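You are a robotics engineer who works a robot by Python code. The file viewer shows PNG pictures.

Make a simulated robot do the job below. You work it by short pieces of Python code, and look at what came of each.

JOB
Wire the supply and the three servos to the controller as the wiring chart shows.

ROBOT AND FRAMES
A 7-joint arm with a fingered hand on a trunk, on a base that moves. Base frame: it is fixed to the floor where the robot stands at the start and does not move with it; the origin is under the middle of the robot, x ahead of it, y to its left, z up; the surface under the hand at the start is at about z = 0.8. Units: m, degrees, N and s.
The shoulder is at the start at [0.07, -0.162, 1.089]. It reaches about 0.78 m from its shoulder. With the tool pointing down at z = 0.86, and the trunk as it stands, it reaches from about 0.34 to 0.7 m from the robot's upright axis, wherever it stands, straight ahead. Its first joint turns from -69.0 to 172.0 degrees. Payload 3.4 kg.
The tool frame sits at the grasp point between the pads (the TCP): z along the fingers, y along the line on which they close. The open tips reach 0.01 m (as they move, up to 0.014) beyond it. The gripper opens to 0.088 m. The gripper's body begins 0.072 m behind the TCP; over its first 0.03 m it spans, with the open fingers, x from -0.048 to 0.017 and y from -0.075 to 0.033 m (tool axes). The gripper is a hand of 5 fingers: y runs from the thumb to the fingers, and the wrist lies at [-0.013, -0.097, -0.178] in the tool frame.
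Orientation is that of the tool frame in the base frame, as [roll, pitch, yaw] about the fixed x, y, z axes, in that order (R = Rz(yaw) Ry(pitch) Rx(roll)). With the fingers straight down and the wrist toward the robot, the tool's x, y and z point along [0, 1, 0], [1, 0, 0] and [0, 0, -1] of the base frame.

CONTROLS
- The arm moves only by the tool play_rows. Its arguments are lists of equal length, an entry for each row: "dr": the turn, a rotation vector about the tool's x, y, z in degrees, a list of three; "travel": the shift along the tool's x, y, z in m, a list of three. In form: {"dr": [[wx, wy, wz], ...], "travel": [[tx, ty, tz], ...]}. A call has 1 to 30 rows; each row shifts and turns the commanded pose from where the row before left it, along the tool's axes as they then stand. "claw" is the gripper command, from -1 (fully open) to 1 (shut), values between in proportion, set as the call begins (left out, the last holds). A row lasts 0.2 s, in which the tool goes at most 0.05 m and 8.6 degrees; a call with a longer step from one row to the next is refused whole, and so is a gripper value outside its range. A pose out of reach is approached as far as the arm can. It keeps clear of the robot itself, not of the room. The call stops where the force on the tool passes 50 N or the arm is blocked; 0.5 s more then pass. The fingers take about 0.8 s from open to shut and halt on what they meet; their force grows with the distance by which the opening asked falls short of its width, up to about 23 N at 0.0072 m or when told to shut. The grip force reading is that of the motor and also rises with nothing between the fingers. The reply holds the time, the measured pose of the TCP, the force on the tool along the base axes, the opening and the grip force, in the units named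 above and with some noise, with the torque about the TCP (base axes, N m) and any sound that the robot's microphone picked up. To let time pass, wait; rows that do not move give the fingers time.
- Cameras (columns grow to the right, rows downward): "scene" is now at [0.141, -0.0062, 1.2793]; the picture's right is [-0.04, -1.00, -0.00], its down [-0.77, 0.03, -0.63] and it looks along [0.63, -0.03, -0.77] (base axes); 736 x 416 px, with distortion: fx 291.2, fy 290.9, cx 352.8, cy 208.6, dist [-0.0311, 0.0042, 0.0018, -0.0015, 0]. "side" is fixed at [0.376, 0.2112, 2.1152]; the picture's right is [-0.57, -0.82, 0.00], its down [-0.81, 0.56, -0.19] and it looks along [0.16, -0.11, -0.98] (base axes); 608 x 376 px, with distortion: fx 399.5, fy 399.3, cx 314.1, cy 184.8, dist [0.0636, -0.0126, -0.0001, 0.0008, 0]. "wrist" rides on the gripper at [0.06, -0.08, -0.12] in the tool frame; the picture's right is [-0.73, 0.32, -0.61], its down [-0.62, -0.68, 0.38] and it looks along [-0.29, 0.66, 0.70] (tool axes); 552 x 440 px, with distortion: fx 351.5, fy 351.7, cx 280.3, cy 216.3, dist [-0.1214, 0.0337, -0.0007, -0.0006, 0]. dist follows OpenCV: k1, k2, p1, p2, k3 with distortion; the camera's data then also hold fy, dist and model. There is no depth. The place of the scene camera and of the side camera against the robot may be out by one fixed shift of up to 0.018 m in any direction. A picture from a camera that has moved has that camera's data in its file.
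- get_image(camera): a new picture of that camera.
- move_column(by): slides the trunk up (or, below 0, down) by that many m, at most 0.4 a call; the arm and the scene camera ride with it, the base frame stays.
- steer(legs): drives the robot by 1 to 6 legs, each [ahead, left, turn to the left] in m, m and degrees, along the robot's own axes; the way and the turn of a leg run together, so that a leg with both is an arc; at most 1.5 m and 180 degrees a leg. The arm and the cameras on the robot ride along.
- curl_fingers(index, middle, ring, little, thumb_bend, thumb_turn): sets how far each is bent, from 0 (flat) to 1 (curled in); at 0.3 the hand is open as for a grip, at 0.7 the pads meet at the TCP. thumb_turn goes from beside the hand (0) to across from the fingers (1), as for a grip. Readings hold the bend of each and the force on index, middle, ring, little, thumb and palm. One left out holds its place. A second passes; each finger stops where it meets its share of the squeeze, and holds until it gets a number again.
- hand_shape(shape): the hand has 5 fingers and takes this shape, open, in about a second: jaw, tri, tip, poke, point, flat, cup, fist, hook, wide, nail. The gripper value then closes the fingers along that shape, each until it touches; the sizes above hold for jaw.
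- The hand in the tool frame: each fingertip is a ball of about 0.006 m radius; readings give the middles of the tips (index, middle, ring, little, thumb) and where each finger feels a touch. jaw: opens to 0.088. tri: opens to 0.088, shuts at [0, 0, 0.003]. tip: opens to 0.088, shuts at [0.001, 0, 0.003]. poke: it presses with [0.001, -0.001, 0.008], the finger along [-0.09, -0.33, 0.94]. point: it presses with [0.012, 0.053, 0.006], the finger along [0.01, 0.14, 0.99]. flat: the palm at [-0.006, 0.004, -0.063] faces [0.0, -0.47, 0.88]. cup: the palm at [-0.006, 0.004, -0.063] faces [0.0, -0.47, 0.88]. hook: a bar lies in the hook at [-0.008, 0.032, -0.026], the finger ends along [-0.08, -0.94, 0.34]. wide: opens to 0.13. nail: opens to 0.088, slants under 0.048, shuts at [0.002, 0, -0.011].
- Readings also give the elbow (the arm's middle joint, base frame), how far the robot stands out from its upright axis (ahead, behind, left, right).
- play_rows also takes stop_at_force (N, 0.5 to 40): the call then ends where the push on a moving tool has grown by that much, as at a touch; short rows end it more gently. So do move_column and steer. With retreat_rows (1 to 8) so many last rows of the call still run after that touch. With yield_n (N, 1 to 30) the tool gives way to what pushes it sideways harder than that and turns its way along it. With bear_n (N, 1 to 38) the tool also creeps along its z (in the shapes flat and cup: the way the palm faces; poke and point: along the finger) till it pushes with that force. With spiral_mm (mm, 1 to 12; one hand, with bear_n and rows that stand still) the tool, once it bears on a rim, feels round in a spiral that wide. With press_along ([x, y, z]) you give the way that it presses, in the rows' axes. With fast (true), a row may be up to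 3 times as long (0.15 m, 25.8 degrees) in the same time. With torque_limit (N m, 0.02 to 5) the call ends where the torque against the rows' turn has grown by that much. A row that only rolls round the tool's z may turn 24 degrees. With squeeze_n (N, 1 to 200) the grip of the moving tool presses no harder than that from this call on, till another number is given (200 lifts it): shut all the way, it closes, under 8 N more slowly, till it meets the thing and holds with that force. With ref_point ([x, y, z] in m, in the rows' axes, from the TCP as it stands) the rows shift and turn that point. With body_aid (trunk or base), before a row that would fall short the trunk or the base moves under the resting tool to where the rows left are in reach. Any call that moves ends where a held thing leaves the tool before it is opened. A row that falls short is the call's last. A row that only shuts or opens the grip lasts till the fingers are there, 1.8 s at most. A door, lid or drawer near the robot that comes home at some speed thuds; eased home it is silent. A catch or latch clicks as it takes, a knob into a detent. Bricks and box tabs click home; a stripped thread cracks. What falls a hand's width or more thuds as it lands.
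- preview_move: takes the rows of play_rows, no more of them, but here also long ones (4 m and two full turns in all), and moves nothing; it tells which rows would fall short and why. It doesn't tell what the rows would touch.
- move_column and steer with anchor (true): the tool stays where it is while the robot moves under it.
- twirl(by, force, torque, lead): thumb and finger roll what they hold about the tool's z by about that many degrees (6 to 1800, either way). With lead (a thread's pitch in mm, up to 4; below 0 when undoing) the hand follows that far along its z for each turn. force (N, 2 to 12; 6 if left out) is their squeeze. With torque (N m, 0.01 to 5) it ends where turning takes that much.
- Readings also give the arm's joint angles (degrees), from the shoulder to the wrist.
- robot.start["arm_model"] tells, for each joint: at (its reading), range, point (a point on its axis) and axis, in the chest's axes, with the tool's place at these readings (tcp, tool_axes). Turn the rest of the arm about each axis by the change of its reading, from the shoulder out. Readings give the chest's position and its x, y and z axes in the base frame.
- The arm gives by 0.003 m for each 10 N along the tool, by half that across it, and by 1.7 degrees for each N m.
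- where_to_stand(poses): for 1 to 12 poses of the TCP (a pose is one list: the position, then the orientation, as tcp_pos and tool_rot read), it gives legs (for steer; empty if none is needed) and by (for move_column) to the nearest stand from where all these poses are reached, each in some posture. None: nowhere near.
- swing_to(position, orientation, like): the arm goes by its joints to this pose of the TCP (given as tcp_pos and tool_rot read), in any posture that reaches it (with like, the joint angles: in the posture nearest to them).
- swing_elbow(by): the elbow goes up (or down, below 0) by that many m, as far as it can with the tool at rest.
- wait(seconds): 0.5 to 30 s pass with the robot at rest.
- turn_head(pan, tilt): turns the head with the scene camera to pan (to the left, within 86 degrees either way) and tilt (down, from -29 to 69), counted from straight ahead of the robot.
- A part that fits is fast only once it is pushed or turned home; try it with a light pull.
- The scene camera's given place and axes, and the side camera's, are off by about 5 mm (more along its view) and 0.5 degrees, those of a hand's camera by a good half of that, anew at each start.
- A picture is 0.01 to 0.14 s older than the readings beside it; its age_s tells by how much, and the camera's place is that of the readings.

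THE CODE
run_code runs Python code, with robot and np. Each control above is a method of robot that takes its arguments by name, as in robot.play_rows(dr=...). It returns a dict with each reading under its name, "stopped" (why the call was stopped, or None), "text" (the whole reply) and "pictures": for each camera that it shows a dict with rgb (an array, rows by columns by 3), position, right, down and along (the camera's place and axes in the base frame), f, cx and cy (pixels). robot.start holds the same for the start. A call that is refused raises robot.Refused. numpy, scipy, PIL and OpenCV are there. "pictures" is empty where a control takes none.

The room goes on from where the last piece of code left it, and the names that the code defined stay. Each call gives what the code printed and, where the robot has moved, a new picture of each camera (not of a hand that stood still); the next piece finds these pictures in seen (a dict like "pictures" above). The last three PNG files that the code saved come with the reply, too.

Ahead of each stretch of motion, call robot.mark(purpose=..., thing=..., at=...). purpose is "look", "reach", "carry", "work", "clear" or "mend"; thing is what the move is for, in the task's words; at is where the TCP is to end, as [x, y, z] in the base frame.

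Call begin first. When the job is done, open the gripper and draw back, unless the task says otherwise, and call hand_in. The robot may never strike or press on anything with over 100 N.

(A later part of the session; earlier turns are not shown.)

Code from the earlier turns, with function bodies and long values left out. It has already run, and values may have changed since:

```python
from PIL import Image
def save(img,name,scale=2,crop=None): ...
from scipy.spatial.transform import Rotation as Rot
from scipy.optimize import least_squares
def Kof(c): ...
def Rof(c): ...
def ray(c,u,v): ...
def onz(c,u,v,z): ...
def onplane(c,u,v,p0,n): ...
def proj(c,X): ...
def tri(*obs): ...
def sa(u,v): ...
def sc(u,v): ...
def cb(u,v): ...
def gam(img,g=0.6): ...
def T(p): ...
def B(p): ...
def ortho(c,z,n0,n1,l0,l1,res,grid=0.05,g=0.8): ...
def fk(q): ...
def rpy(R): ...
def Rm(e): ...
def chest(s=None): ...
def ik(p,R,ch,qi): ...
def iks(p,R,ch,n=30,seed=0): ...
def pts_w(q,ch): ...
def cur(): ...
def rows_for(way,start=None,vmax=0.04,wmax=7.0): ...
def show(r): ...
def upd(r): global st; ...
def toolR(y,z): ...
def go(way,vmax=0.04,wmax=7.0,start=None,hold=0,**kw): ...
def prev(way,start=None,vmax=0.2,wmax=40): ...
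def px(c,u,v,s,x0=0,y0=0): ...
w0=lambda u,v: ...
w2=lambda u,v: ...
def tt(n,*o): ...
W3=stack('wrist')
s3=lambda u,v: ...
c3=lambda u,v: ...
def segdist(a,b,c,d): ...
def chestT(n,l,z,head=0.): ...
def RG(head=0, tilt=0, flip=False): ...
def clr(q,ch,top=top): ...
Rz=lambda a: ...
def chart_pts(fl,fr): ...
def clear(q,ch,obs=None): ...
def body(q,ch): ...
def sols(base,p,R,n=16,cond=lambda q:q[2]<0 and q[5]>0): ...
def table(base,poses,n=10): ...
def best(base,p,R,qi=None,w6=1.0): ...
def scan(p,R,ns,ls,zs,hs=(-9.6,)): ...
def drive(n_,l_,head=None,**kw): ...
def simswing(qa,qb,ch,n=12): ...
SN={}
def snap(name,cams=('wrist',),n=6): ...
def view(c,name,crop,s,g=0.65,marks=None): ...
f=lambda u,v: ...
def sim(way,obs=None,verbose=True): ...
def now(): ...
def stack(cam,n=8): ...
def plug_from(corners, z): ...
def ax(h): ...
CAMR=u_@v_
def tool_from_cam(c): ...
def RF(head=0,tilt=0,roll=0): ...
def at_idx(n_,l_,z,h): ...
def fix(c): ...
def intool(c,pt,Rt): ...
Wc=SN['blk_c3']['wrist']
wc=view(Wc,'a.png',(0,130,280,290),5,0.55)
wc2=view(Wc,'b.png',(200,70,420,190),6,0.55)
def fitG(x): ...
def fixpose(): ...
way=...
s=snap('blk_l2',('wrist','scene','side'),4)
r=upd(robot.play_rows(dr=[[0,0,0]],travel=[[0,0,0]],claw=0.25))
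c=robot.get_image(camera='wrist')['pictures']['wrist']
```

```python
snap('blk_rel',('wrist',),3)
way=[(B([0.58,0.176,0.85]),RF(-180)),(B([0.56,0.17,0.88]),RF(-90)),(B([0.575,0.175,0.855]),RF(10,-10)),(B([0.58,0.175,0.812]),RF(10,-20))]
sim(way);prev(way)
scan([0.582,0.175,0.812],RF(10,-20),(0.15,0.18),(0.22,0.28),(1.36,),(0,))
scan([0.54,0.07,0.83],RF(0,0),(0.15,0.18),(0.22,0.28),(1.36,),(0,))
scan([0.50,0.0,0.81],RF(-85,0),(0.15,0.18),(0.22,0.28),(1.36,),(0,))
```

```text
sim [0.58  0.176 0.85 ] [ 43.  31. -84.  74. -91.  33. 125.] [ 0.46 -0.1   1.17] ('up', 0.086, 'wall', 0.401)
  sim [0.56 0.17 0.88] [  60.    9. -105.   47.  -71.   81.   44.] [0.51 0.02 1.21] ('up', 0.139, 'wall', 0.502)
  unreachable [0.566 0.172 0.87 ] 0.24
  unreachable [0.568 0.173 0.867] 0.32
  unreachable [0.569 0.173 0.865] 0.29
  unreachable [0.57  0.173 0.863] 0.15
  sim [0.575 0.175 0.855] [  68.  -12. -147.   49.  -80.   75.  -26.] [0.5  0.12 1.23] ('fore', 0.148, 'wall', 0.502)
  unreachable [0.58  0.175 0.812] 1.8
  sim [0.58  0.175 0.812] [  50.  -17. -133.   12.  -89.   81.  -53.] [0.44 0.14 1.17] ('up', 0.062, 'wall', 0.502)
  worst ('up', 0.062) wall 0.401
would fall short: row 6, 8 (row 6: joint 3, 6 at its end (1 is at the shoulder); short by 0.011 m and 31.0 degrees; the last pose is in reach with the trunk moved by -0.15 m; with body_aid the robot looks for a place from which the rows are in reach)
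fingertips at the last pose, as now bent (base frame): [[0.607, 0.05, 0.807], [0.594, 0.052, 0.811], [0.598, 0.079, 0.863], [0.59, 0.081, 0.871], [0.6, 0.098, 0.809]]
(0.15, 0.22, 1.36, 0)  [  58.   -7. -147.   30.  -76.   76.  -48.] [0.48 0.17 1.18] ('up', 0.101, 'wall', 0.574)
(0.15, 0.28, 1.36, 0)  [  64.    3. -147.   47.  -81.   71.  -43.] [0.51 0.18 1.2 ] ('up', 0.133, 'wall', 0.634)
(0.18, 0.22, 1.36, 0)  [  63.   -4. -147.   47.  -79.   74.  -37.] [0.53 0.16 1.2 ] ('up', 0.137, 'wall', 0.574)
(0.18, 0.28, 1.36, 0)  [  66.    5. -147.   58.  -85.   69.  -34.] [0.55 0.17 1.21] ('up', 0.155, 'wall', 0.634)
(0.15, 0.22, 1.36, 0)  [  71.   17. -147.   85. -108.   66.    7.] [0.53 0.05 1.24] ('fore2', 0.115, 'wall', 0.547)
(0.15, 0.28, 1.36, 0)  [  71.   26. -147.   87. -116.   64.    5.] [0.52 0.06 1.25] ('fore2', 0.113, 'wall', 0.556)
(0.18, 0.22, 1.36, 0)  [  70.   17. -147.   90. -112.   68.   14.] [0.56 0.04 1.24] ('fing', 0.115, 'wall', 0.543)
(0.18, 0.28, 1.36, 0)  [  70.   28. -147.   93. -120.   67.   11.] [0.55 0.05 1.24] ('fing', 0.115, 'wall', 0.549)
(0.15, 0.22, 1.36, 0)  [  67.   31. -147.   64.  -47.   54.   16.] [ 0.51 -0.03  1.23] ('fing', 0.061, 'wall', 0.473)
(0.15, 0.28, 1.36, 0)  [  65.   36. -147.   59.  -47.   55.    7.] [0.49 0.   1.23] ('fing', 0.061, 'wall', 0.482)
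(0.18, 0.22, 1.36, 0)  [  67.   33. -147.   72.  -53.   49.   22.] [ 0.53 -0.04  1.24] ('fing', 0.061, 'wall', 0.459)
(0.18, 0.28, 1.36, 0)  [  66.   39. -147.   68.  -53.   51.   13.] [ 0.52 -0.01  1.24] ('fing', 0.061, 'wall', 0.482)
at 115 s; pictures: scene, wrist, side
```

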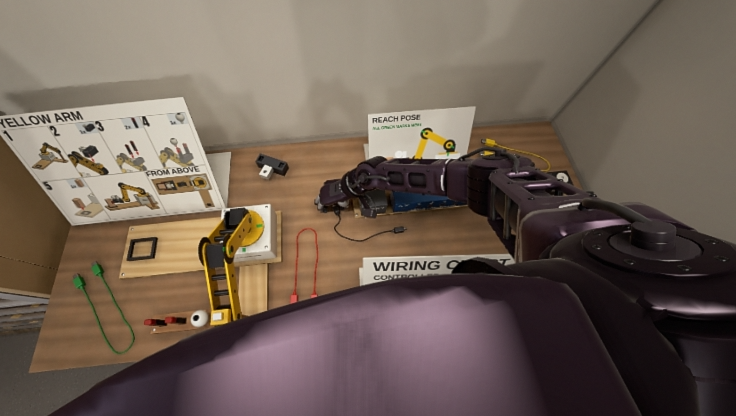

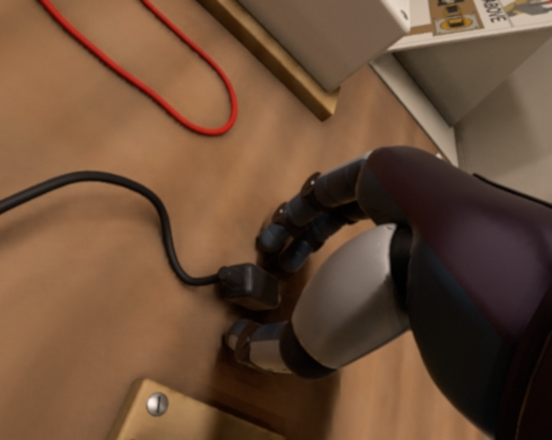

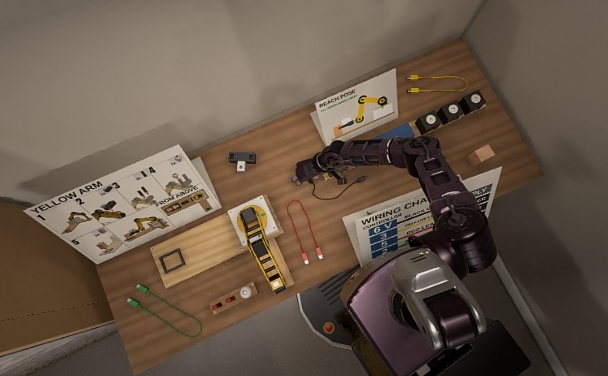

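```python
robot.mark(purpose="reach",thing="black lead",at=B([0.583,0.175,0.812]).tolist())
r=go([(B([0.583,0.176,0.84]),RF(-183),0.015),(B([0.57,0.172,0.875]),RF(-130))]);now()
r=drive(0.17,0.28,anchor=True);now()
way=[(B([0.56,0.17,0.88]),RF(-80)),(B([0.587,0.175,0.855]),RF(8,-10))]
sim(way+[(B([0.585,0.175,0.812]),RF(10,-20))]);prev(way+[(B([0.585,0.175,0.812]),RF(10,-20))])
```

```text
t 117.2 stop None | tcpT [0.5705 0.1711 0.8747] rot [-179.8, 0.0, -139.6] F [0.  0.5 0.8] w 0.0315 ff [0.0, 0.1, 0.0, 0.0, 0.1, 0.0] q [50.6, 21.2, -84.5, 58.1, -77.9, 68.4, 74.5] elbT [ 0.494 -0.044  1.18 ]
  now ('up', 0.112, 'wall', 0.458)
t 120.3 stop None | tcpT [0.5737 0.1734 0.8733] rot [-179.8, -0.1, -139.6] F [ 0.1 -0.1 -0.2] w 0.0315 ff [0.0, 0.1, 0.0, 0.0, 0.0, 0.0] q [46.5, 40.8, -83.2, 70.7, -76.0, 68.7, 66.8] elbT [ 0.482 -0.015  1.196]
base [0.1694 0.2766 0.    ] 0.2
  now ('up', 0.118, 'wall', 0.486)
  sim [0.56 0.17 0.88] [  60.   31. -105.   70.  -81.   81.   38.] [0.52 0.04 1.22] ('up', 0.154, 'wall', 0.539)
  sim [0.587 0.175 0.855] [  69.   15. -135.   75. -103.   76.  -16.] [0.55 0.12 1.24] ('up', 0.175, 'wall', 0.621)
  sim [0.585 0.175 0.812] [  59.    8. -132.   51.  -97.   77.  -38.] [0.52 0.15 1.19] ('up', 0.133, 'wall', 0.632)
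  worst ('up', 0.121) wall 0.497
every row is in reach
fingertips at the last pose, as now bent (base frame): [[0.61, 0.05, 0.807], [0.597, 0.051, 0.813], [0.601, 0.079, 0.864], [0.593, 0.08, 0.873], [0.604, 0.096, 0.81]]
at 120 s; pictures: scene, wrist, side
```

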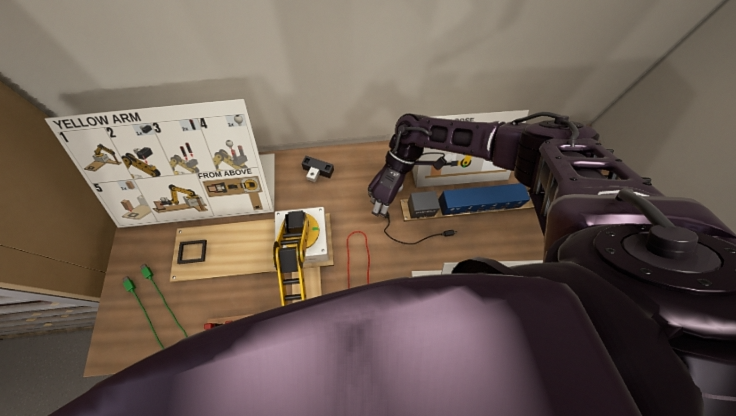

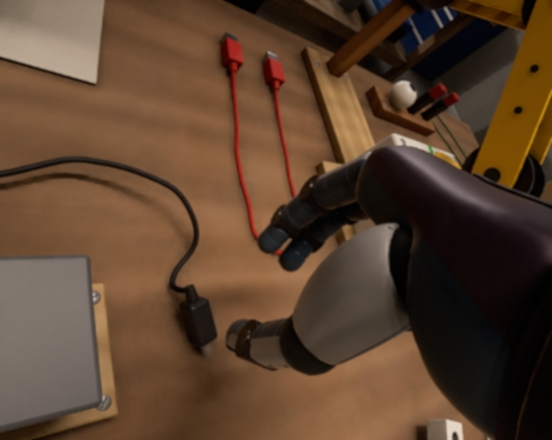

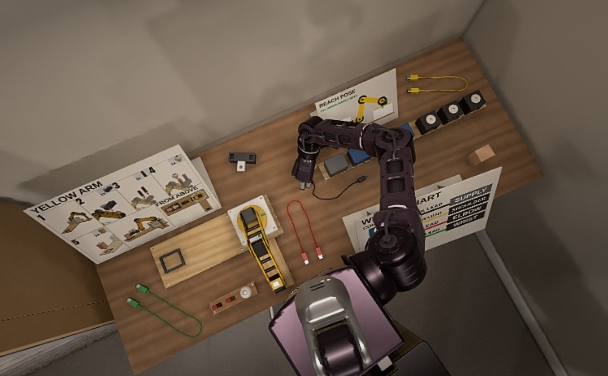

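```python
snap('blk_v1',('wrist',),5)
r=go(way,vmax=0.03);now()
s=snap('blk_v2',('wrist',),5)
va=view(SN['blk_rel']['wrist'],'a.png',(200,240,300,330),11,0.55)
vb=view(SN['blk_v1']['wrist'],'b.png',(150,270,250,370),10,0.55)
vc=view(s['wrist'],'c.png',(160,250,280,360),10,0.55)
```

```text
t 124.8 stop None | tcpT [0.5863 0.1739 0.8552] rot [-179.7, 10.1, -1.5] F [-0.2  0.8 -0.5] w 0.0315 ff [0.0, 0.0, 0.1, 0.1, 0.0, 0.0] q [71.2, 12.8, -139.5, 75.4, -100.0, 72.9, -15.2] elbT [0.555 0.13  1.25 ]
  now ('up', 0.181, 'wall', 0.63)
at 125 s; pictures: scene, wrist, side, a.png, b.png, c.png
```

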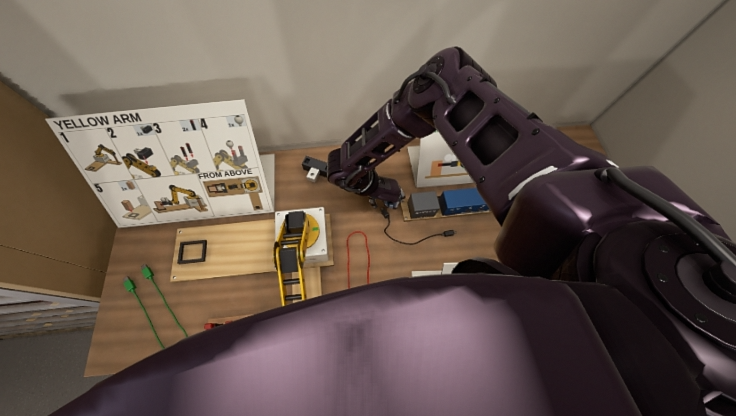

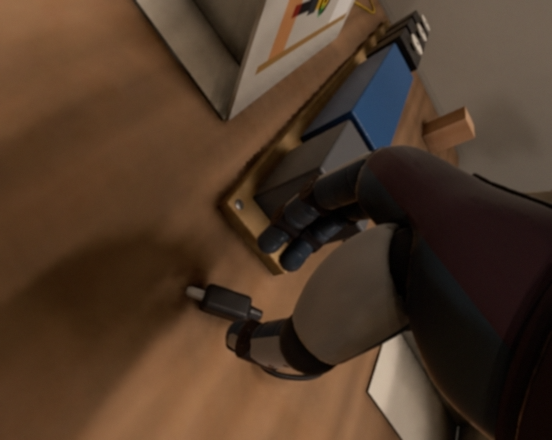

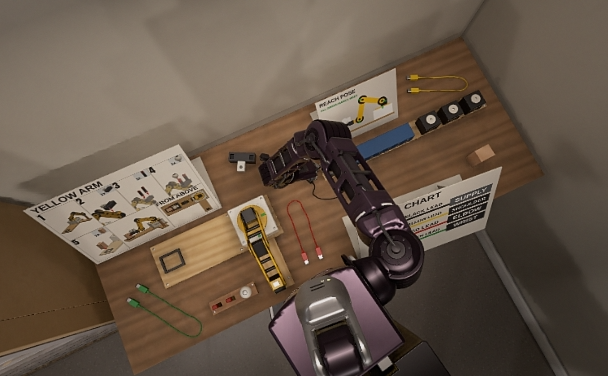

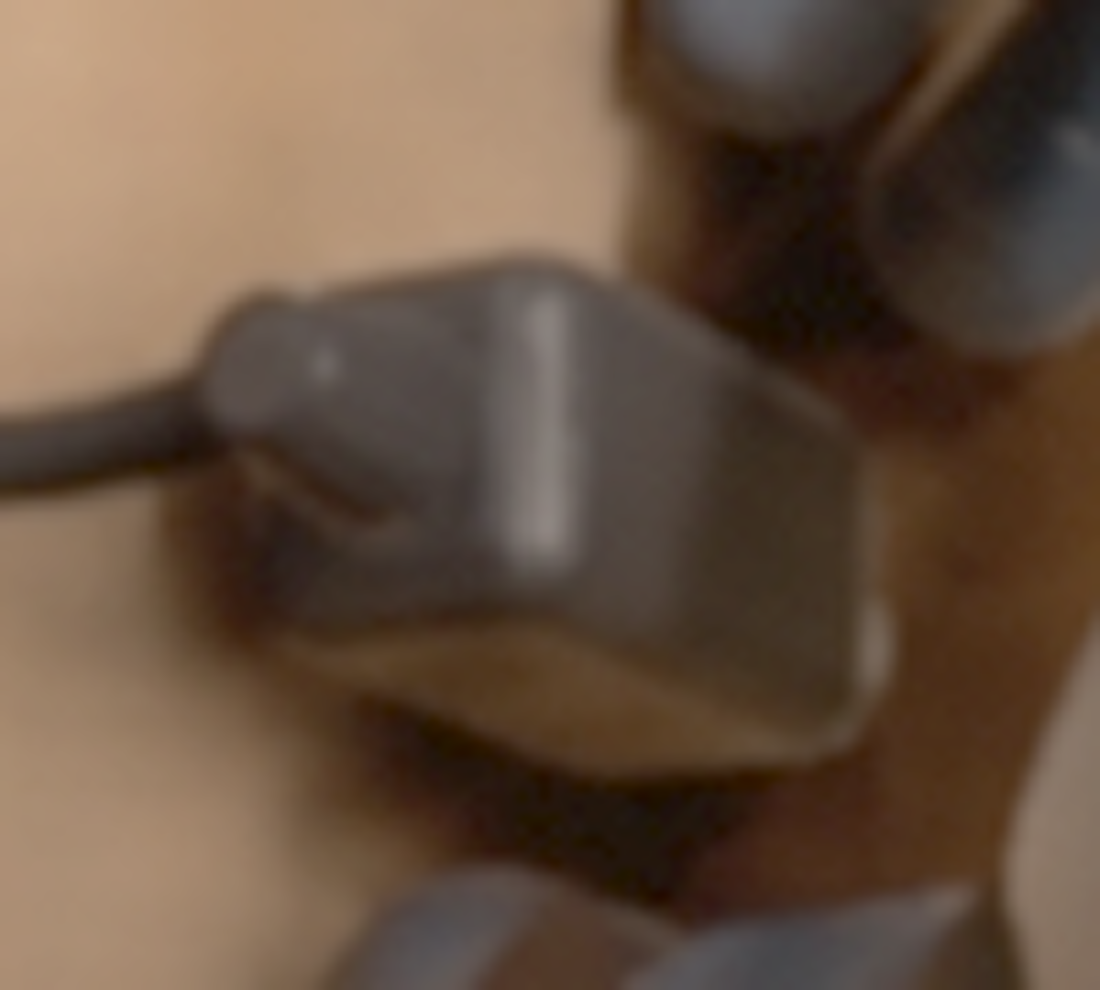

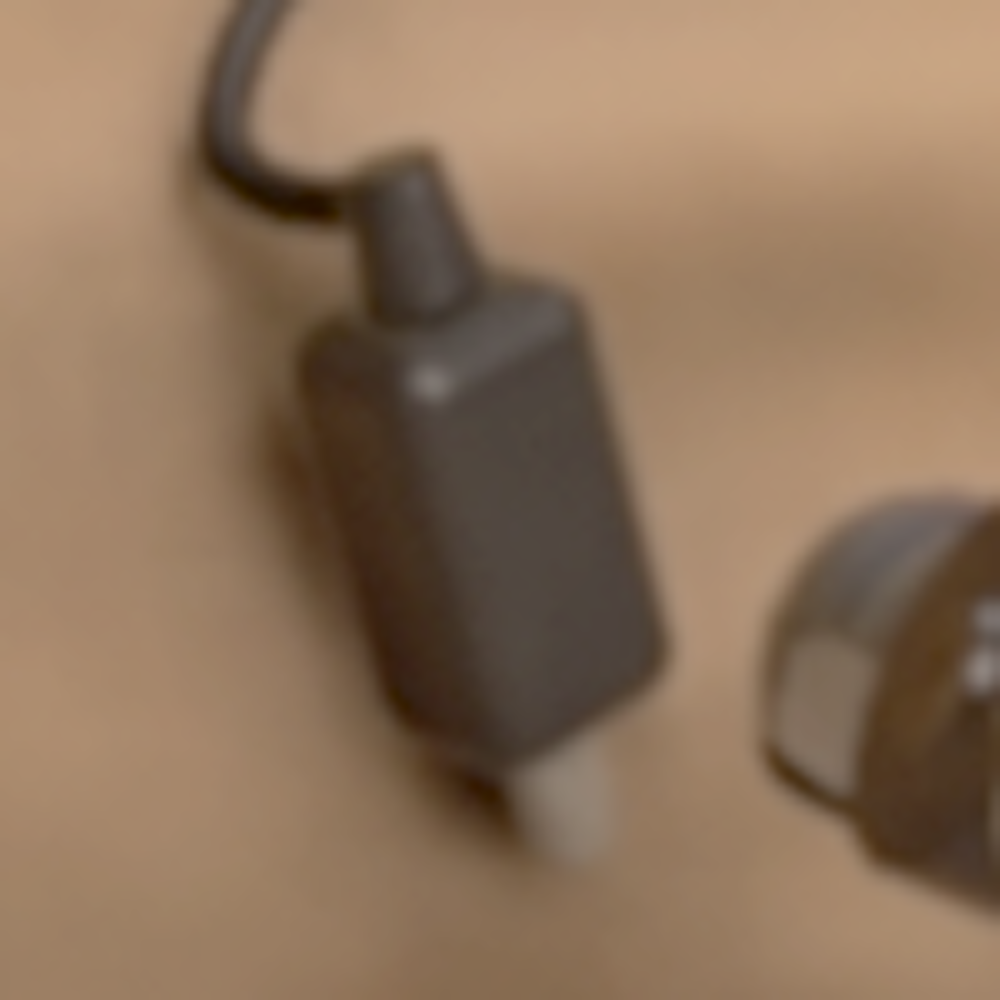

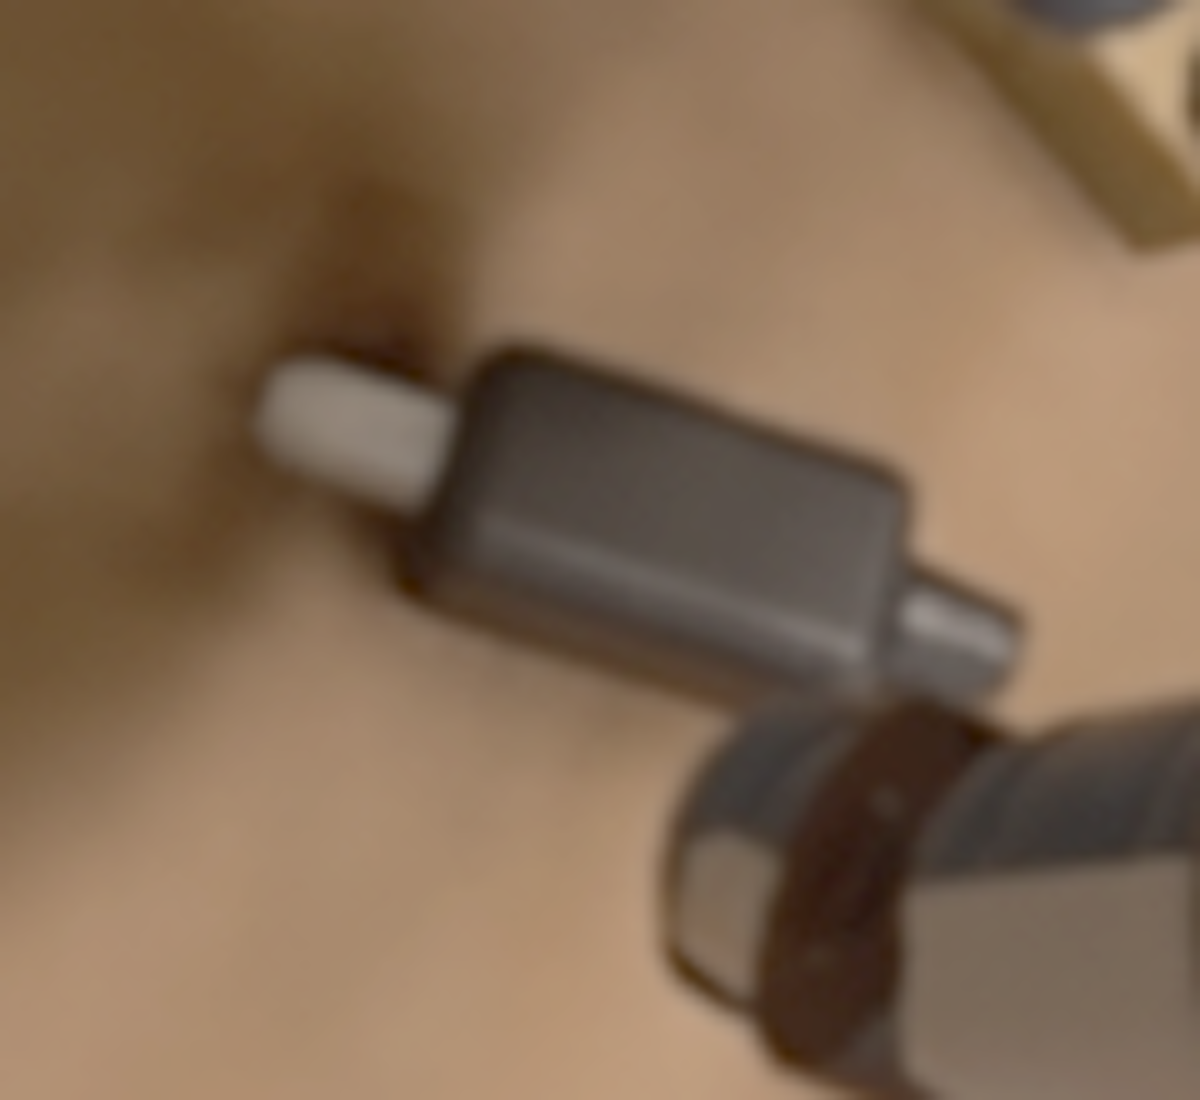

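```python
vh=view(SN['blk_h']['wrist'],'a.png',(90,170,310,440),5,0.6)
v1_=view(SN['blk_v1']['wrist'],'b.png',(0,240,160,440),6,0.6)
v2_=view(SN['blk_v2']['wrist'],'c.png',(200,0,450,290),4.5,0.6)
```

```text
at 125 s; pictures: a.png, b.png, c.png
```

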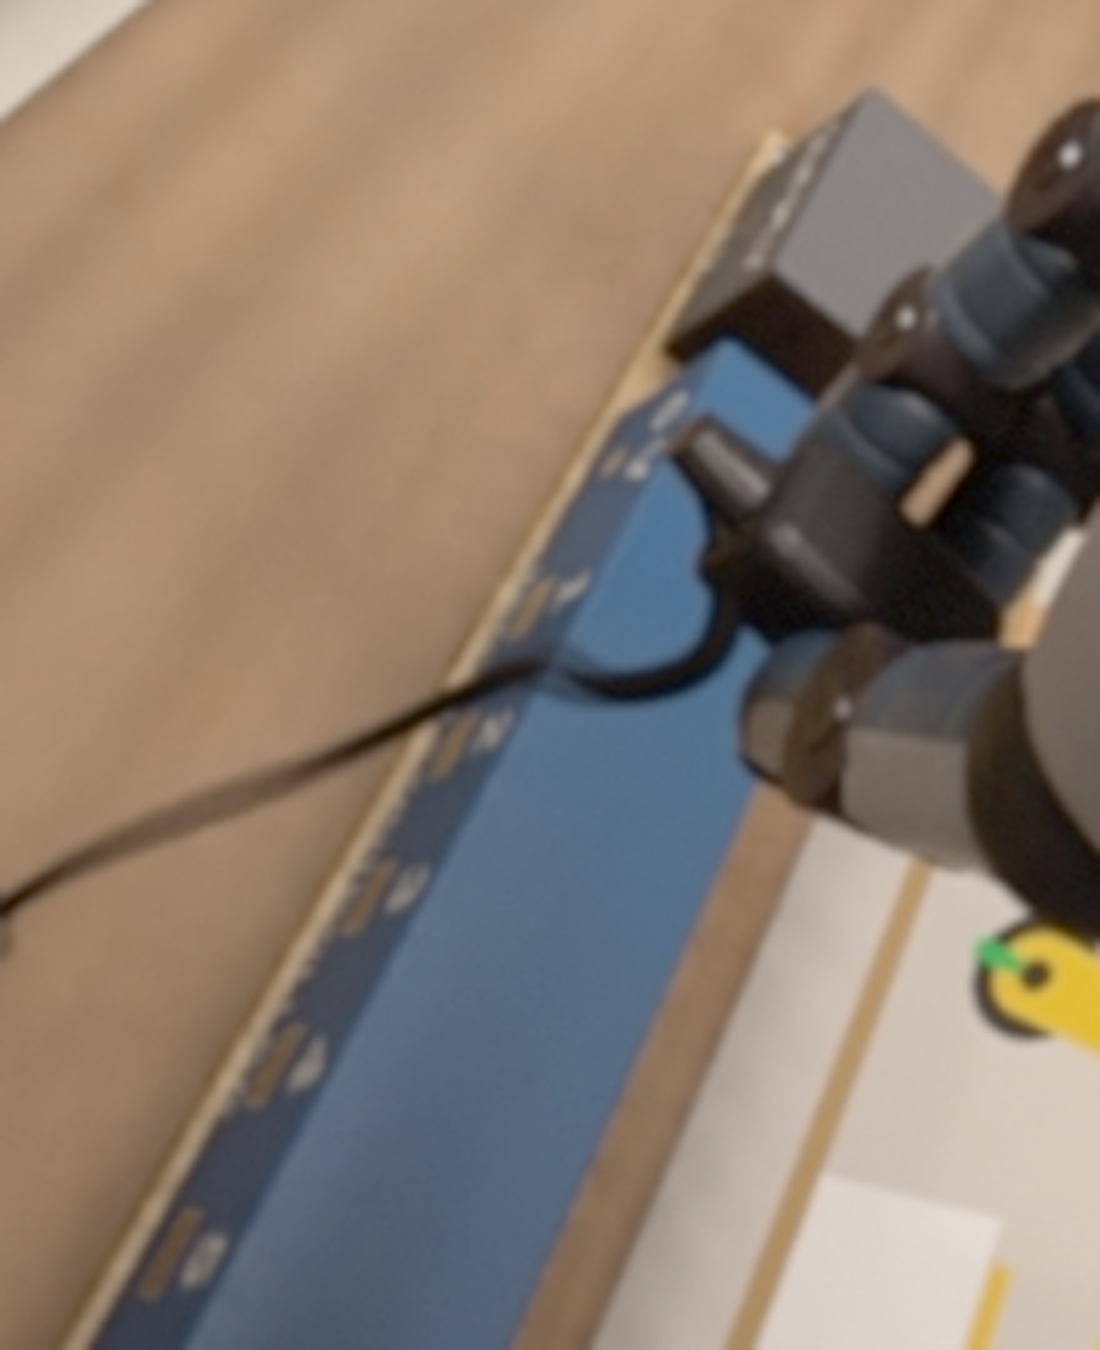

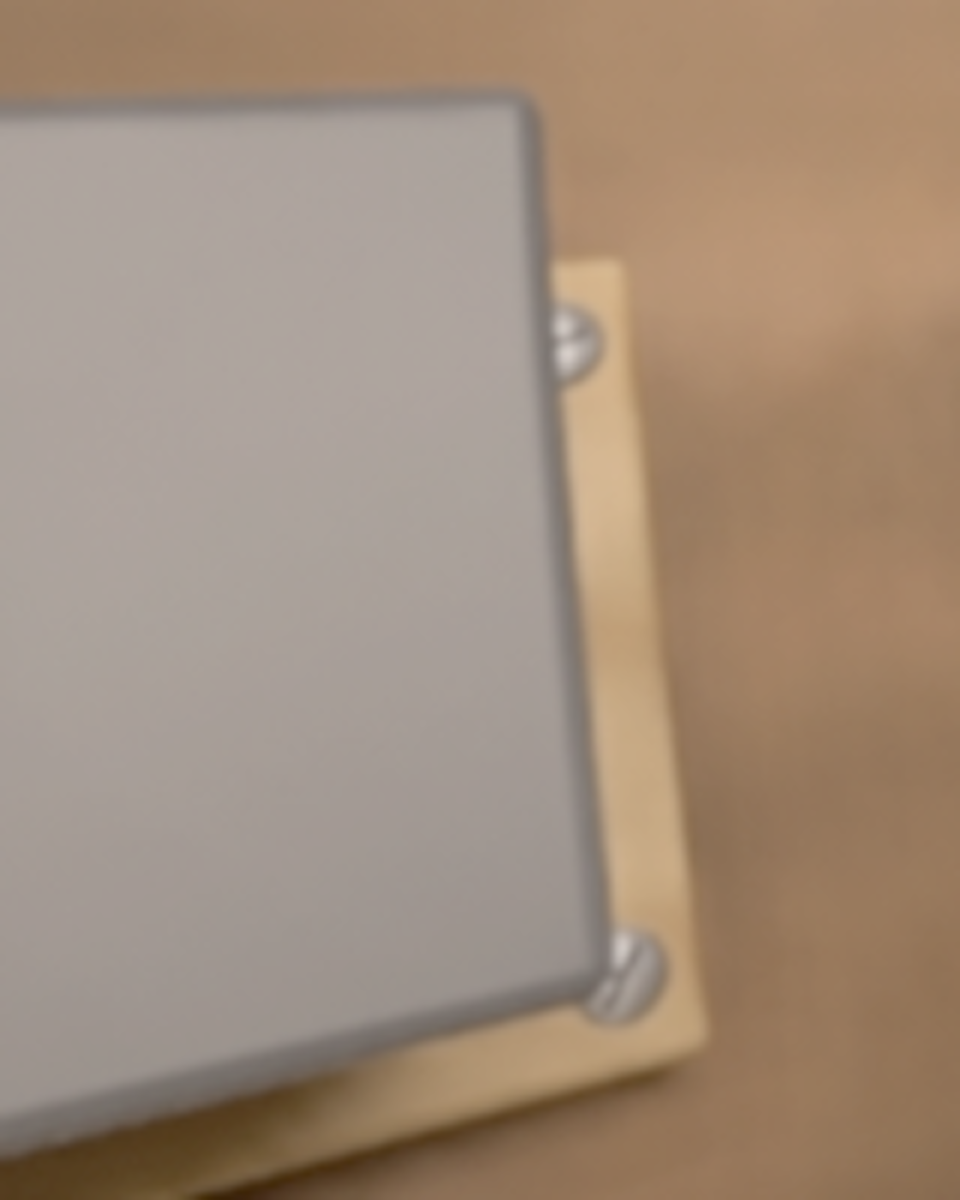

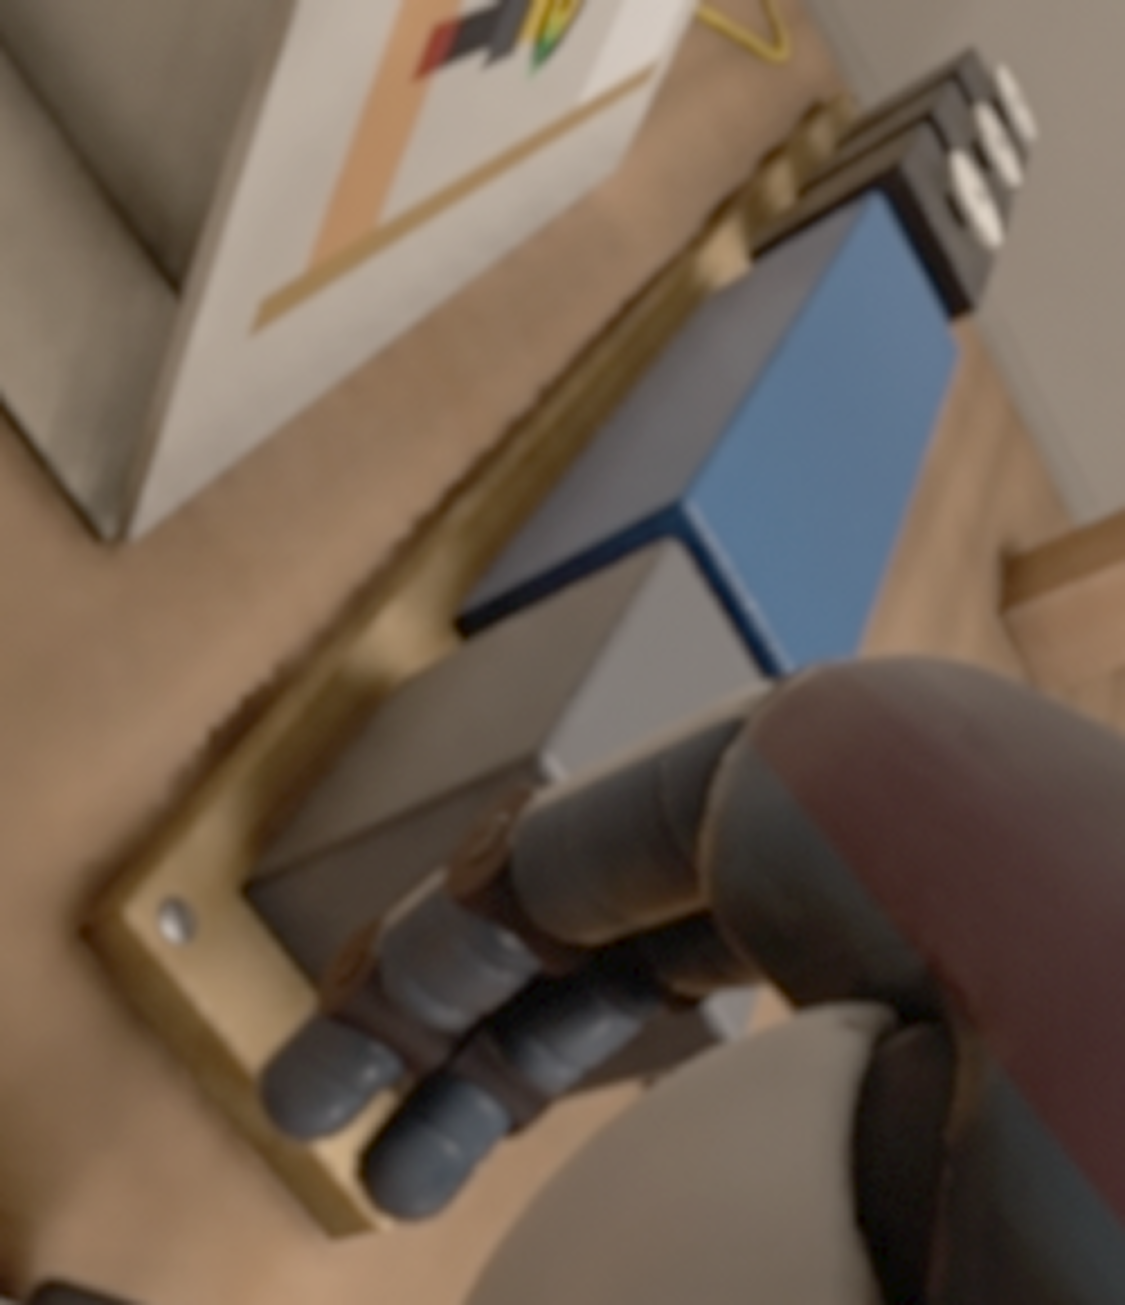

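```python
OBS=[]  # (view, stand, camera dict, {name:(u,v)})
def addv(name,stand,f,d):
    c=f(0,0)[0];o={k:f(*v)[1:] for k,v in d.items()}
    for V in OBS:
        if V[0]==name: V[3].update(o);return
    OBS.append([name,stand,c,o])
addv('W',0,w0,dict(sBR=(290,268),sFR=(119,389),sBL=(100,72),sFRb=(105,460),cBL=(352,340),cFL=(190,463),cFLb=(170,525),v6=(243,575),s1=(362,682),s2=(465,774),s3=(560,865),s4=(655,948),s5=(750,1028),rBL=(312,203),rBR=(940,826),h1=(1115,1150)))
addv('W2',0,w2,dict(sBR=(517,370),sFR=(451,452),sBL=(399,269),sFL=(322,358),cBL=(555,405),cFL=(489,485),rBL=(506,290),scrF=(307,358),scrB=(375,284)))
addv('W3',0,lambda u,v:px(W3,u,v,6,130,40),dict(sBL=(405,65),sBR=(718,352),sFR=(535,572),sFL=(203,285),sFRb=(472,640),cBL=(812,452),cFL=(637,670),cFLb=(567,722),v6=(692,797),vs=(330,493),s1=(860,945),rBL=(648,190),scrB=(314,152),scrF=(138,338)))
addv('c2',2,lambda u,v:px(SN['blk_c2']['wrist'],u,v,2.5),dict(sBL=(511,570),sBR=(607,446),sFR=(693,515),cBL=(634,408),cFL=(722,472),cBR=(900,80),cFR=(966,140),scrB=(485,589),scrF=(568,651),rBL=(475,456),h1=(1003,18)))
addv('c3',2,lambda u,v:px(Wc,u,v,2.5),dict(sBR=(312,94),sFR=(476,370),sFRb=(352,524),cBL=(424,110),cFL=(568,352),cFLb=(446,483),cBR=(938,114),cFR=(1012,228),h1=(1052,148),h2=(1101,147),h3=(1136,145)))
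addv('c3',2,wc,dict(vs=(420,450),v6=(1160,170)));addv('c3',2,wc2,dict(s1=(478,460),s2=(658,393),s3=(800,343),s4=(915,302)))
addv('h',2,vh,dict(sFL=(870,90),sFR=(775,272),sFRb=(666,347),cFL=(722,338),cFLb=(622,415),v6=(612,462),s1=(529,608),s2=(450,748),s3=(367,898),s4=(274,1067),s5=(171,1254)))
addv('v1',3,v1_,dict(sFL=(530,97),sBL=(604,985),scrF=(565,345),scrB=(618,975)))
addv('v2',3,v2_,dict(sBL=(540,760),sBR=(676,538),cBL=(684,502),cBR=(878,190),cFR=(960,352),scrB=(177,920),rBL=(128,538),rBR=(612,176),h1=(976,198),h2=(998,144),h3=(1016,104)))
addv('up',1,lambda u,v:(SN['blk_up']['wrist'],u,v),dict(h2=(33.5,339),h3=(96,260)))
addv('rel',2,lambda u,v:(SN['blk_rel']['wrist'],u,v),dict(scrF=(157.5,405)))
addv('rel',2,va,dict(gRRT=(535,605),gRLT=(545,265),gFLT=(868,440),gFRT=(850,745),gRRB=(270,640),gRel=(255,370)))
addv('v1',3,vb,dict(gRRT=(425,375),gRLT=(578,295),gFLT=(672,668),gFRT=(510,778),gRRB=(298,355),gRel=(390,160),gTip=(575,850)))
addv('v2',3,vc,dict(gFRT=(505,345),gRRT=(905,470),gRLT=(865,675),gFLT=(455,530),gTip=(268,400),gRel=(1010,665)))
def corr(c,cal,dv=np.zeros(6),ds=np.zeros(3)):
    R=Rof(c);p=c['position']+R@cal[:3];R=R@Rot.from_rotvec(cal[3:6]).as_matrix()
    p=p+dv[:3];R=Rot.from_rotvec(dv[3:]).as_matrix()@R
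    Q=Rot.from_rotvec([0,0,ds[2]]).as_matrix();o=np.array([0.15,0.1,0]);p=Q@(p-o)+o+[ds[0],ds[1],0];R=Q@R
    d=dict(c);d['position']=p;d['right'],d['down'],d['along']=R.T;return d
def BA(ref,verbose=True):
    names=sorted({k for V in OBS for k in V[3] if sum(k in U[3] for U in OBS)>1});stands=sorted({V[1] for V in OBS}-{ref})
    X0=np.array([tri(*[(V[2],)+tuple(V[3][k]) for V in OBS if k in V[3]])[0] for k in names]);nv=len(OBS)
    def un(x): return x[:6],x[6:6+6*nv].reshape(-1,6),dict(zip(stands,x[6+6*nv:6+6*nv+3*len(stands)].reshape(-1,3))),x[6+6*nv+3*len(stands):].reshape(-1,3)
    def f(x,rep=False):
        cal,dv,ds,X=un(x);res=[cal[:3]/0.003,cal[3:]/0.005,(dv[:,:3]/0.0005).ravel(),(dv[:,3:]/0.0015).ravel()]+[d/[0.003,0.003,0.004] for d in ds.values()]
        for i,V in enumerate(OBS):
            c=corr(V[2],cal,dv[i],ds.get(V[1],np.zeros(3)));ks=[k for k in V[3] if k in names]
            e=proj(c,X[[names.index(k) for k in ks]])-np.array([V[3][k] for k in ks]);res.append(e.ravel()/0.9)
            if rep: print(V[0],'dv',(dv[i,:3]*1000).round(1),np.degrees(dv[i,3:]).round(2),'rms',np.sqrt((e**2).mean()).round(2),[(k,q.round(1).tolist()) for k,q in zip(ks,e) if abs(q).max()>1.8])
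        return np.concatenate(res)
    r=least_squares(f,np.r_[np.zeros(6+6*nv+3*len(stands)),X0.ravel()],loss='soft_l1',f_scale=2,x_scale=0.001)
    cal,dv,ds,X=un(r.x)
    if verbose:
        f(r.x,True);print('cal mm',(cal[:3]*1000).round(2),'tool',(CAMR@cal[:3]*1000).round(2),'deg',np.degrees(cal[3:]).round(2));print({k:(v*[1000,1000,57.3]).round(2) for k,v in ds.items()})
    return cal,dict(zip(names,X)),ds
CAL,PT,DS=BA(3)
for k,v in PT.items(): print(k,T(v))
```

```text
W dv [ 0.  -0.   0.2] [-0.02 -0.    0.04] rms 0.39 []
W2 dv [-0.   0.1  0.1] [ 0.02 -0.01 -0.01] rms 0.56 []
W3 dv [ 0.   0.  -0.1] [ 0.01  0.   -0.01] rms 0.49 []
c2 dv [ 0.3 -0.1 -0.1] [-0.   -0.04  0.05] rms 0.69 []
c3 dv [-0.4  0.4 -0.1] [ 0.01  0.03 -0.03] rms 0.28 []
h dv [0.3 0.1 0.2] [ 0.04 -0.07 -0.  ] rms 0.57 []
v1 dv [-0.3  0.3  0.3] [0.05 0.02 0.05] rms 0.63 []
v2 dv [ 0.1 -0.3 -0.1] [ 0.02 -0.04 -0.15] rms 0.54 []
up dv [ 0.1 -0.   0. ] [-0.01 -0.02 -0.  ] rms 0.11 []
rel dv [-0.1 -0.5 -0.3] [-0.03  0.02 -0.02] rms 0.47 []
cal mm [ 2.25 -2.03  1.72] tool [-0.86  3.23 -0.95] deg [0.02 0.1  0.05]
{0: array([1.11, 0.81, 0.27]), 1: array([ 3.99, -1.78,  0.13]), 2: array([ 2.08, -0.19,  0.32])}
cBL [0.6045 0.0201 0.8646]
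cBR [ 0.6092 -0.2006  0.8631]
cFL [0.5574 0.0194 0.8641]
cFLb [0.5574 0.0192 0.8162]
cFR [ 0.5617 -0.2009  0.8629]
gFLT [0.5867 0.1793 0.8158]
gFRT [0.5906 0.1688 0.8146]
gRLT [0.5666 0.1723 0.8239]
gRRB [0.567  0.1602 0.8136]
gRRT [0.5707 0.1617 0.8239]
gRel [0.5585 0.1636 0.8225]
gTip [0.5951 0.1763 0.8052]
h1 [ 0.5869 -0.2666  0.873 ]
h2 [ 0.5885 -0.3522  0.8725]
h3 [ 0.59   -0.4339  0.8725]
rBL [0.6498 0.071  0.8071]
rBR [ 0.6525 -0.1981  0.8041]
s1 [ 0.5569 -0.0429  0.8359]
s2 [ 0.5579 -0.0762  0.8356]
s3 [ 0.5583 -0.1088  0.8352]
s4 [ 0.559  -0.1416  0.8346]
s5 [ 0.5595 -0.1746  0.835 ]
sBL [0.6027 0.1056 0.8683]
sBR [0.604  0.0419 0.869 ]
sFL [0.5549 0.105  0.8682]
sFR [0.557  0.0408 0.8682]
sFRb [0.5567 0.0413 0.8168]
scrB [0.6062 0.1174 0.8139]
scrF [0.559  0.1171 0.8152]
v6 [ 0.5565 -0.0038  0.8353]
vs [0.5542 0.0736 0.8393]
at 125 s; pictures: none, as the robot has not moved
```

```python
def wcam(n=4): return corr(stack('wrist',n),CAL)
GP=np.array([0.0003,-0.0013,0.0033])
Gc=B([0.5767,0.1698,0.8137]);R=RF(19.4,-13);g=Gc-R@GP
way=[(g-0.02*R[:,2],R,0.015),(g,R,0.006)]
sim(way,verbose=False)
r=go(way,start=fixpose(),hold=1);now()
c=wcam();pt,Rt=fixpose();print('plug centre in tool (world estimate)',Rt.T@(Gc-pt))
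wg=view(c,'a.png',(180,190,340,350),7,0.5,proj(c,[PT[k] for k in PT if k[0]=='g']))
```

```text
worst ('up', 0.158) wall 0.632
t 126.3 stop None | tcpT [0.5778 0.1664 0.8166] rot [179.9, 12.8, 9.5] F [-0.4  0.   0.3] w 0.0315 ff [0.0, 0.0, 0.0, 0.0, 0.1, 0.1] q [63.3, 12.5, -136.6, 69.4, -110.1, 73.3, -24.0] elbT [0.537 0.13  1.211]
  now ('up', 0.151, 'wall', 0.63)
plug centre in tool (world estimate) [ 0.0004 -0.0025  0.0029]
at 126 s; pictures: scene, wrist, side, a.png
```

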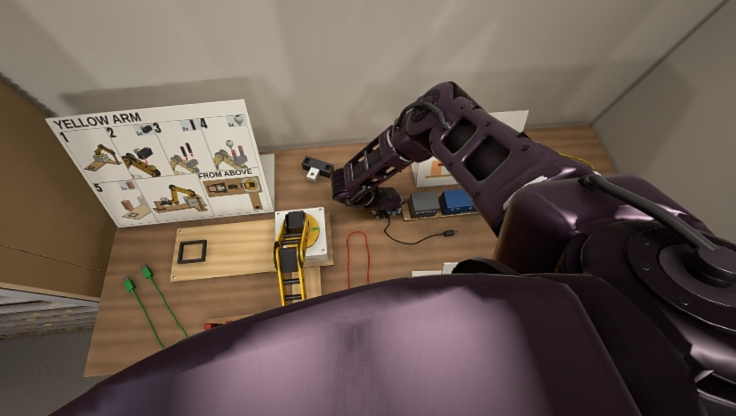

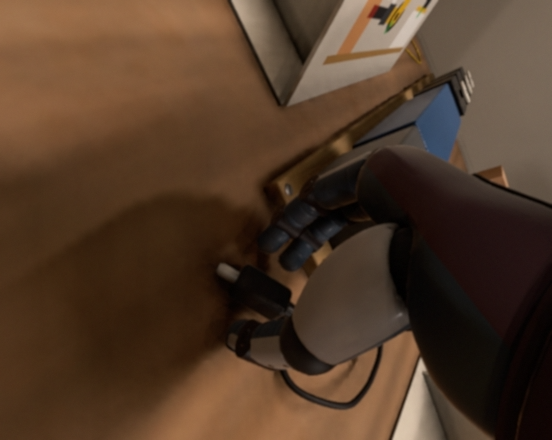

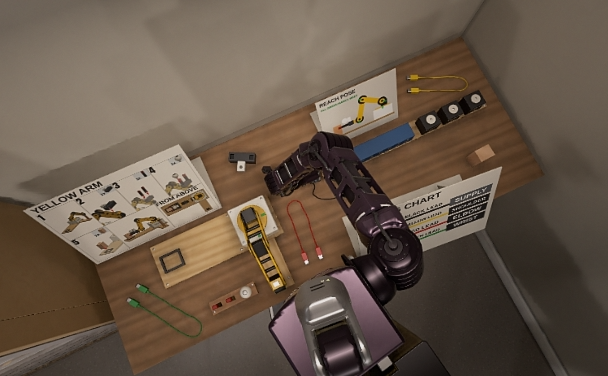

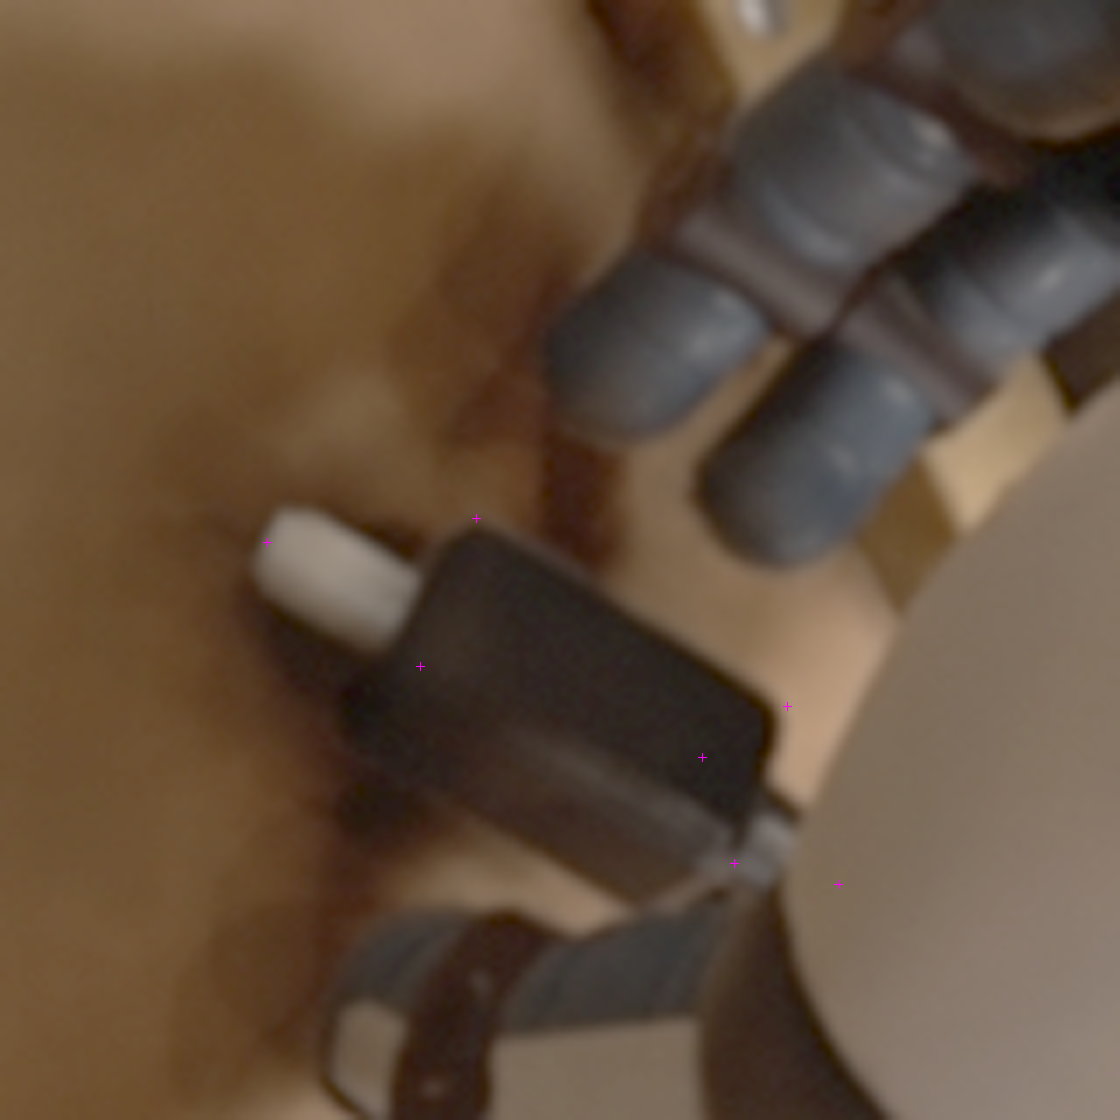

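```python
r=upd(robot.play_rows(dr=[[0,0,0]],travel=[[0,0,0]],claw=1,squeeze_n=14));print(r['fingertips'],r.get('touch'))
robot.mark(purpose="carry",thing="black lead",at=(PT['vs']-B([0.012,0,0])).tolist())
way=[(B([0.565,0.165,0.845]),RF(15,-5),0.012),(B([0.51,0.12,0.85]),RF(5,5),0.015),(B([0.497,0.074,0.842]),RF(1,9),0.015)]
sim(way,verbose=False)
r=go(way);now();print(r['fingertips'],r.get('touch'))
s=snap('sup_a',('wrist',),5);c=corr(s['wrist'],CAL)
wg=view(c,'a.png',(100,150,340,370),5.5,0.5,proj(c,[PT[k] for k in PT if k[0]!='g']))
```

```text
t 127.7 stop None | tcpT [0.5778 0.1664 0.8167] rot [179.9, 12.8, 9.4] F [-0.3 -0.1  0. ] w 0.008 ff [6.3, 4.6, 0.0, 0.1, 10.8, 0.0] q [63.3, 12.5, -136.7, 69.5, -110.1, 73.3, -23.9] elbT [0.537 0.13  1.211]
[[0.0086, 0.0089, 0.0041], [-0.0073, 0.0111, 0.0031], [-0.0207, -0.0058, -0.048], [-0.0301, -0.0073, -0.0524], [0.0007, -0.0115, 0.0019]] [[0.0069, 0.0062, 0.0037], [-0.0078, 0.0068, 0.0031], None, None, [-0.0005, -0.008, 0.0027]]
  worst ('fore2', 0.052) wall 0.527
t 131.2 stop None | tcpT [0.4954 0.0739 0.8435] rot [179.8, -8.6, -8.3] F [-0.5 -0.6  0.7] w 0.0074 ff [7.6, 5.7, 0.1, 0.0, 13.5, 0.0] q [63.5, 30.7, -142.6, 103.0, -135.4, 79.0, 27.0] elbT [0.521 0.03  1.226]
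  now ('fore2', 0.053, 'wall', 0.531)
[[0.0058, 0.0094, 0.0041], [-0.0081, 0.0095, 0.0032], [-0.0213, -0.0052, -0.0539], [-0.0309, -0.0053, -0.0586], [-0.0002, -0.0111, 0.0017]] [[0.0054, 0.0059, 0.0048], [-0.0081, 0.0074, 0.0037], None, None, [0.0003, -0.0078, 0.003]]
at 131 s; pictures: scene, wrist, side, a.png
```

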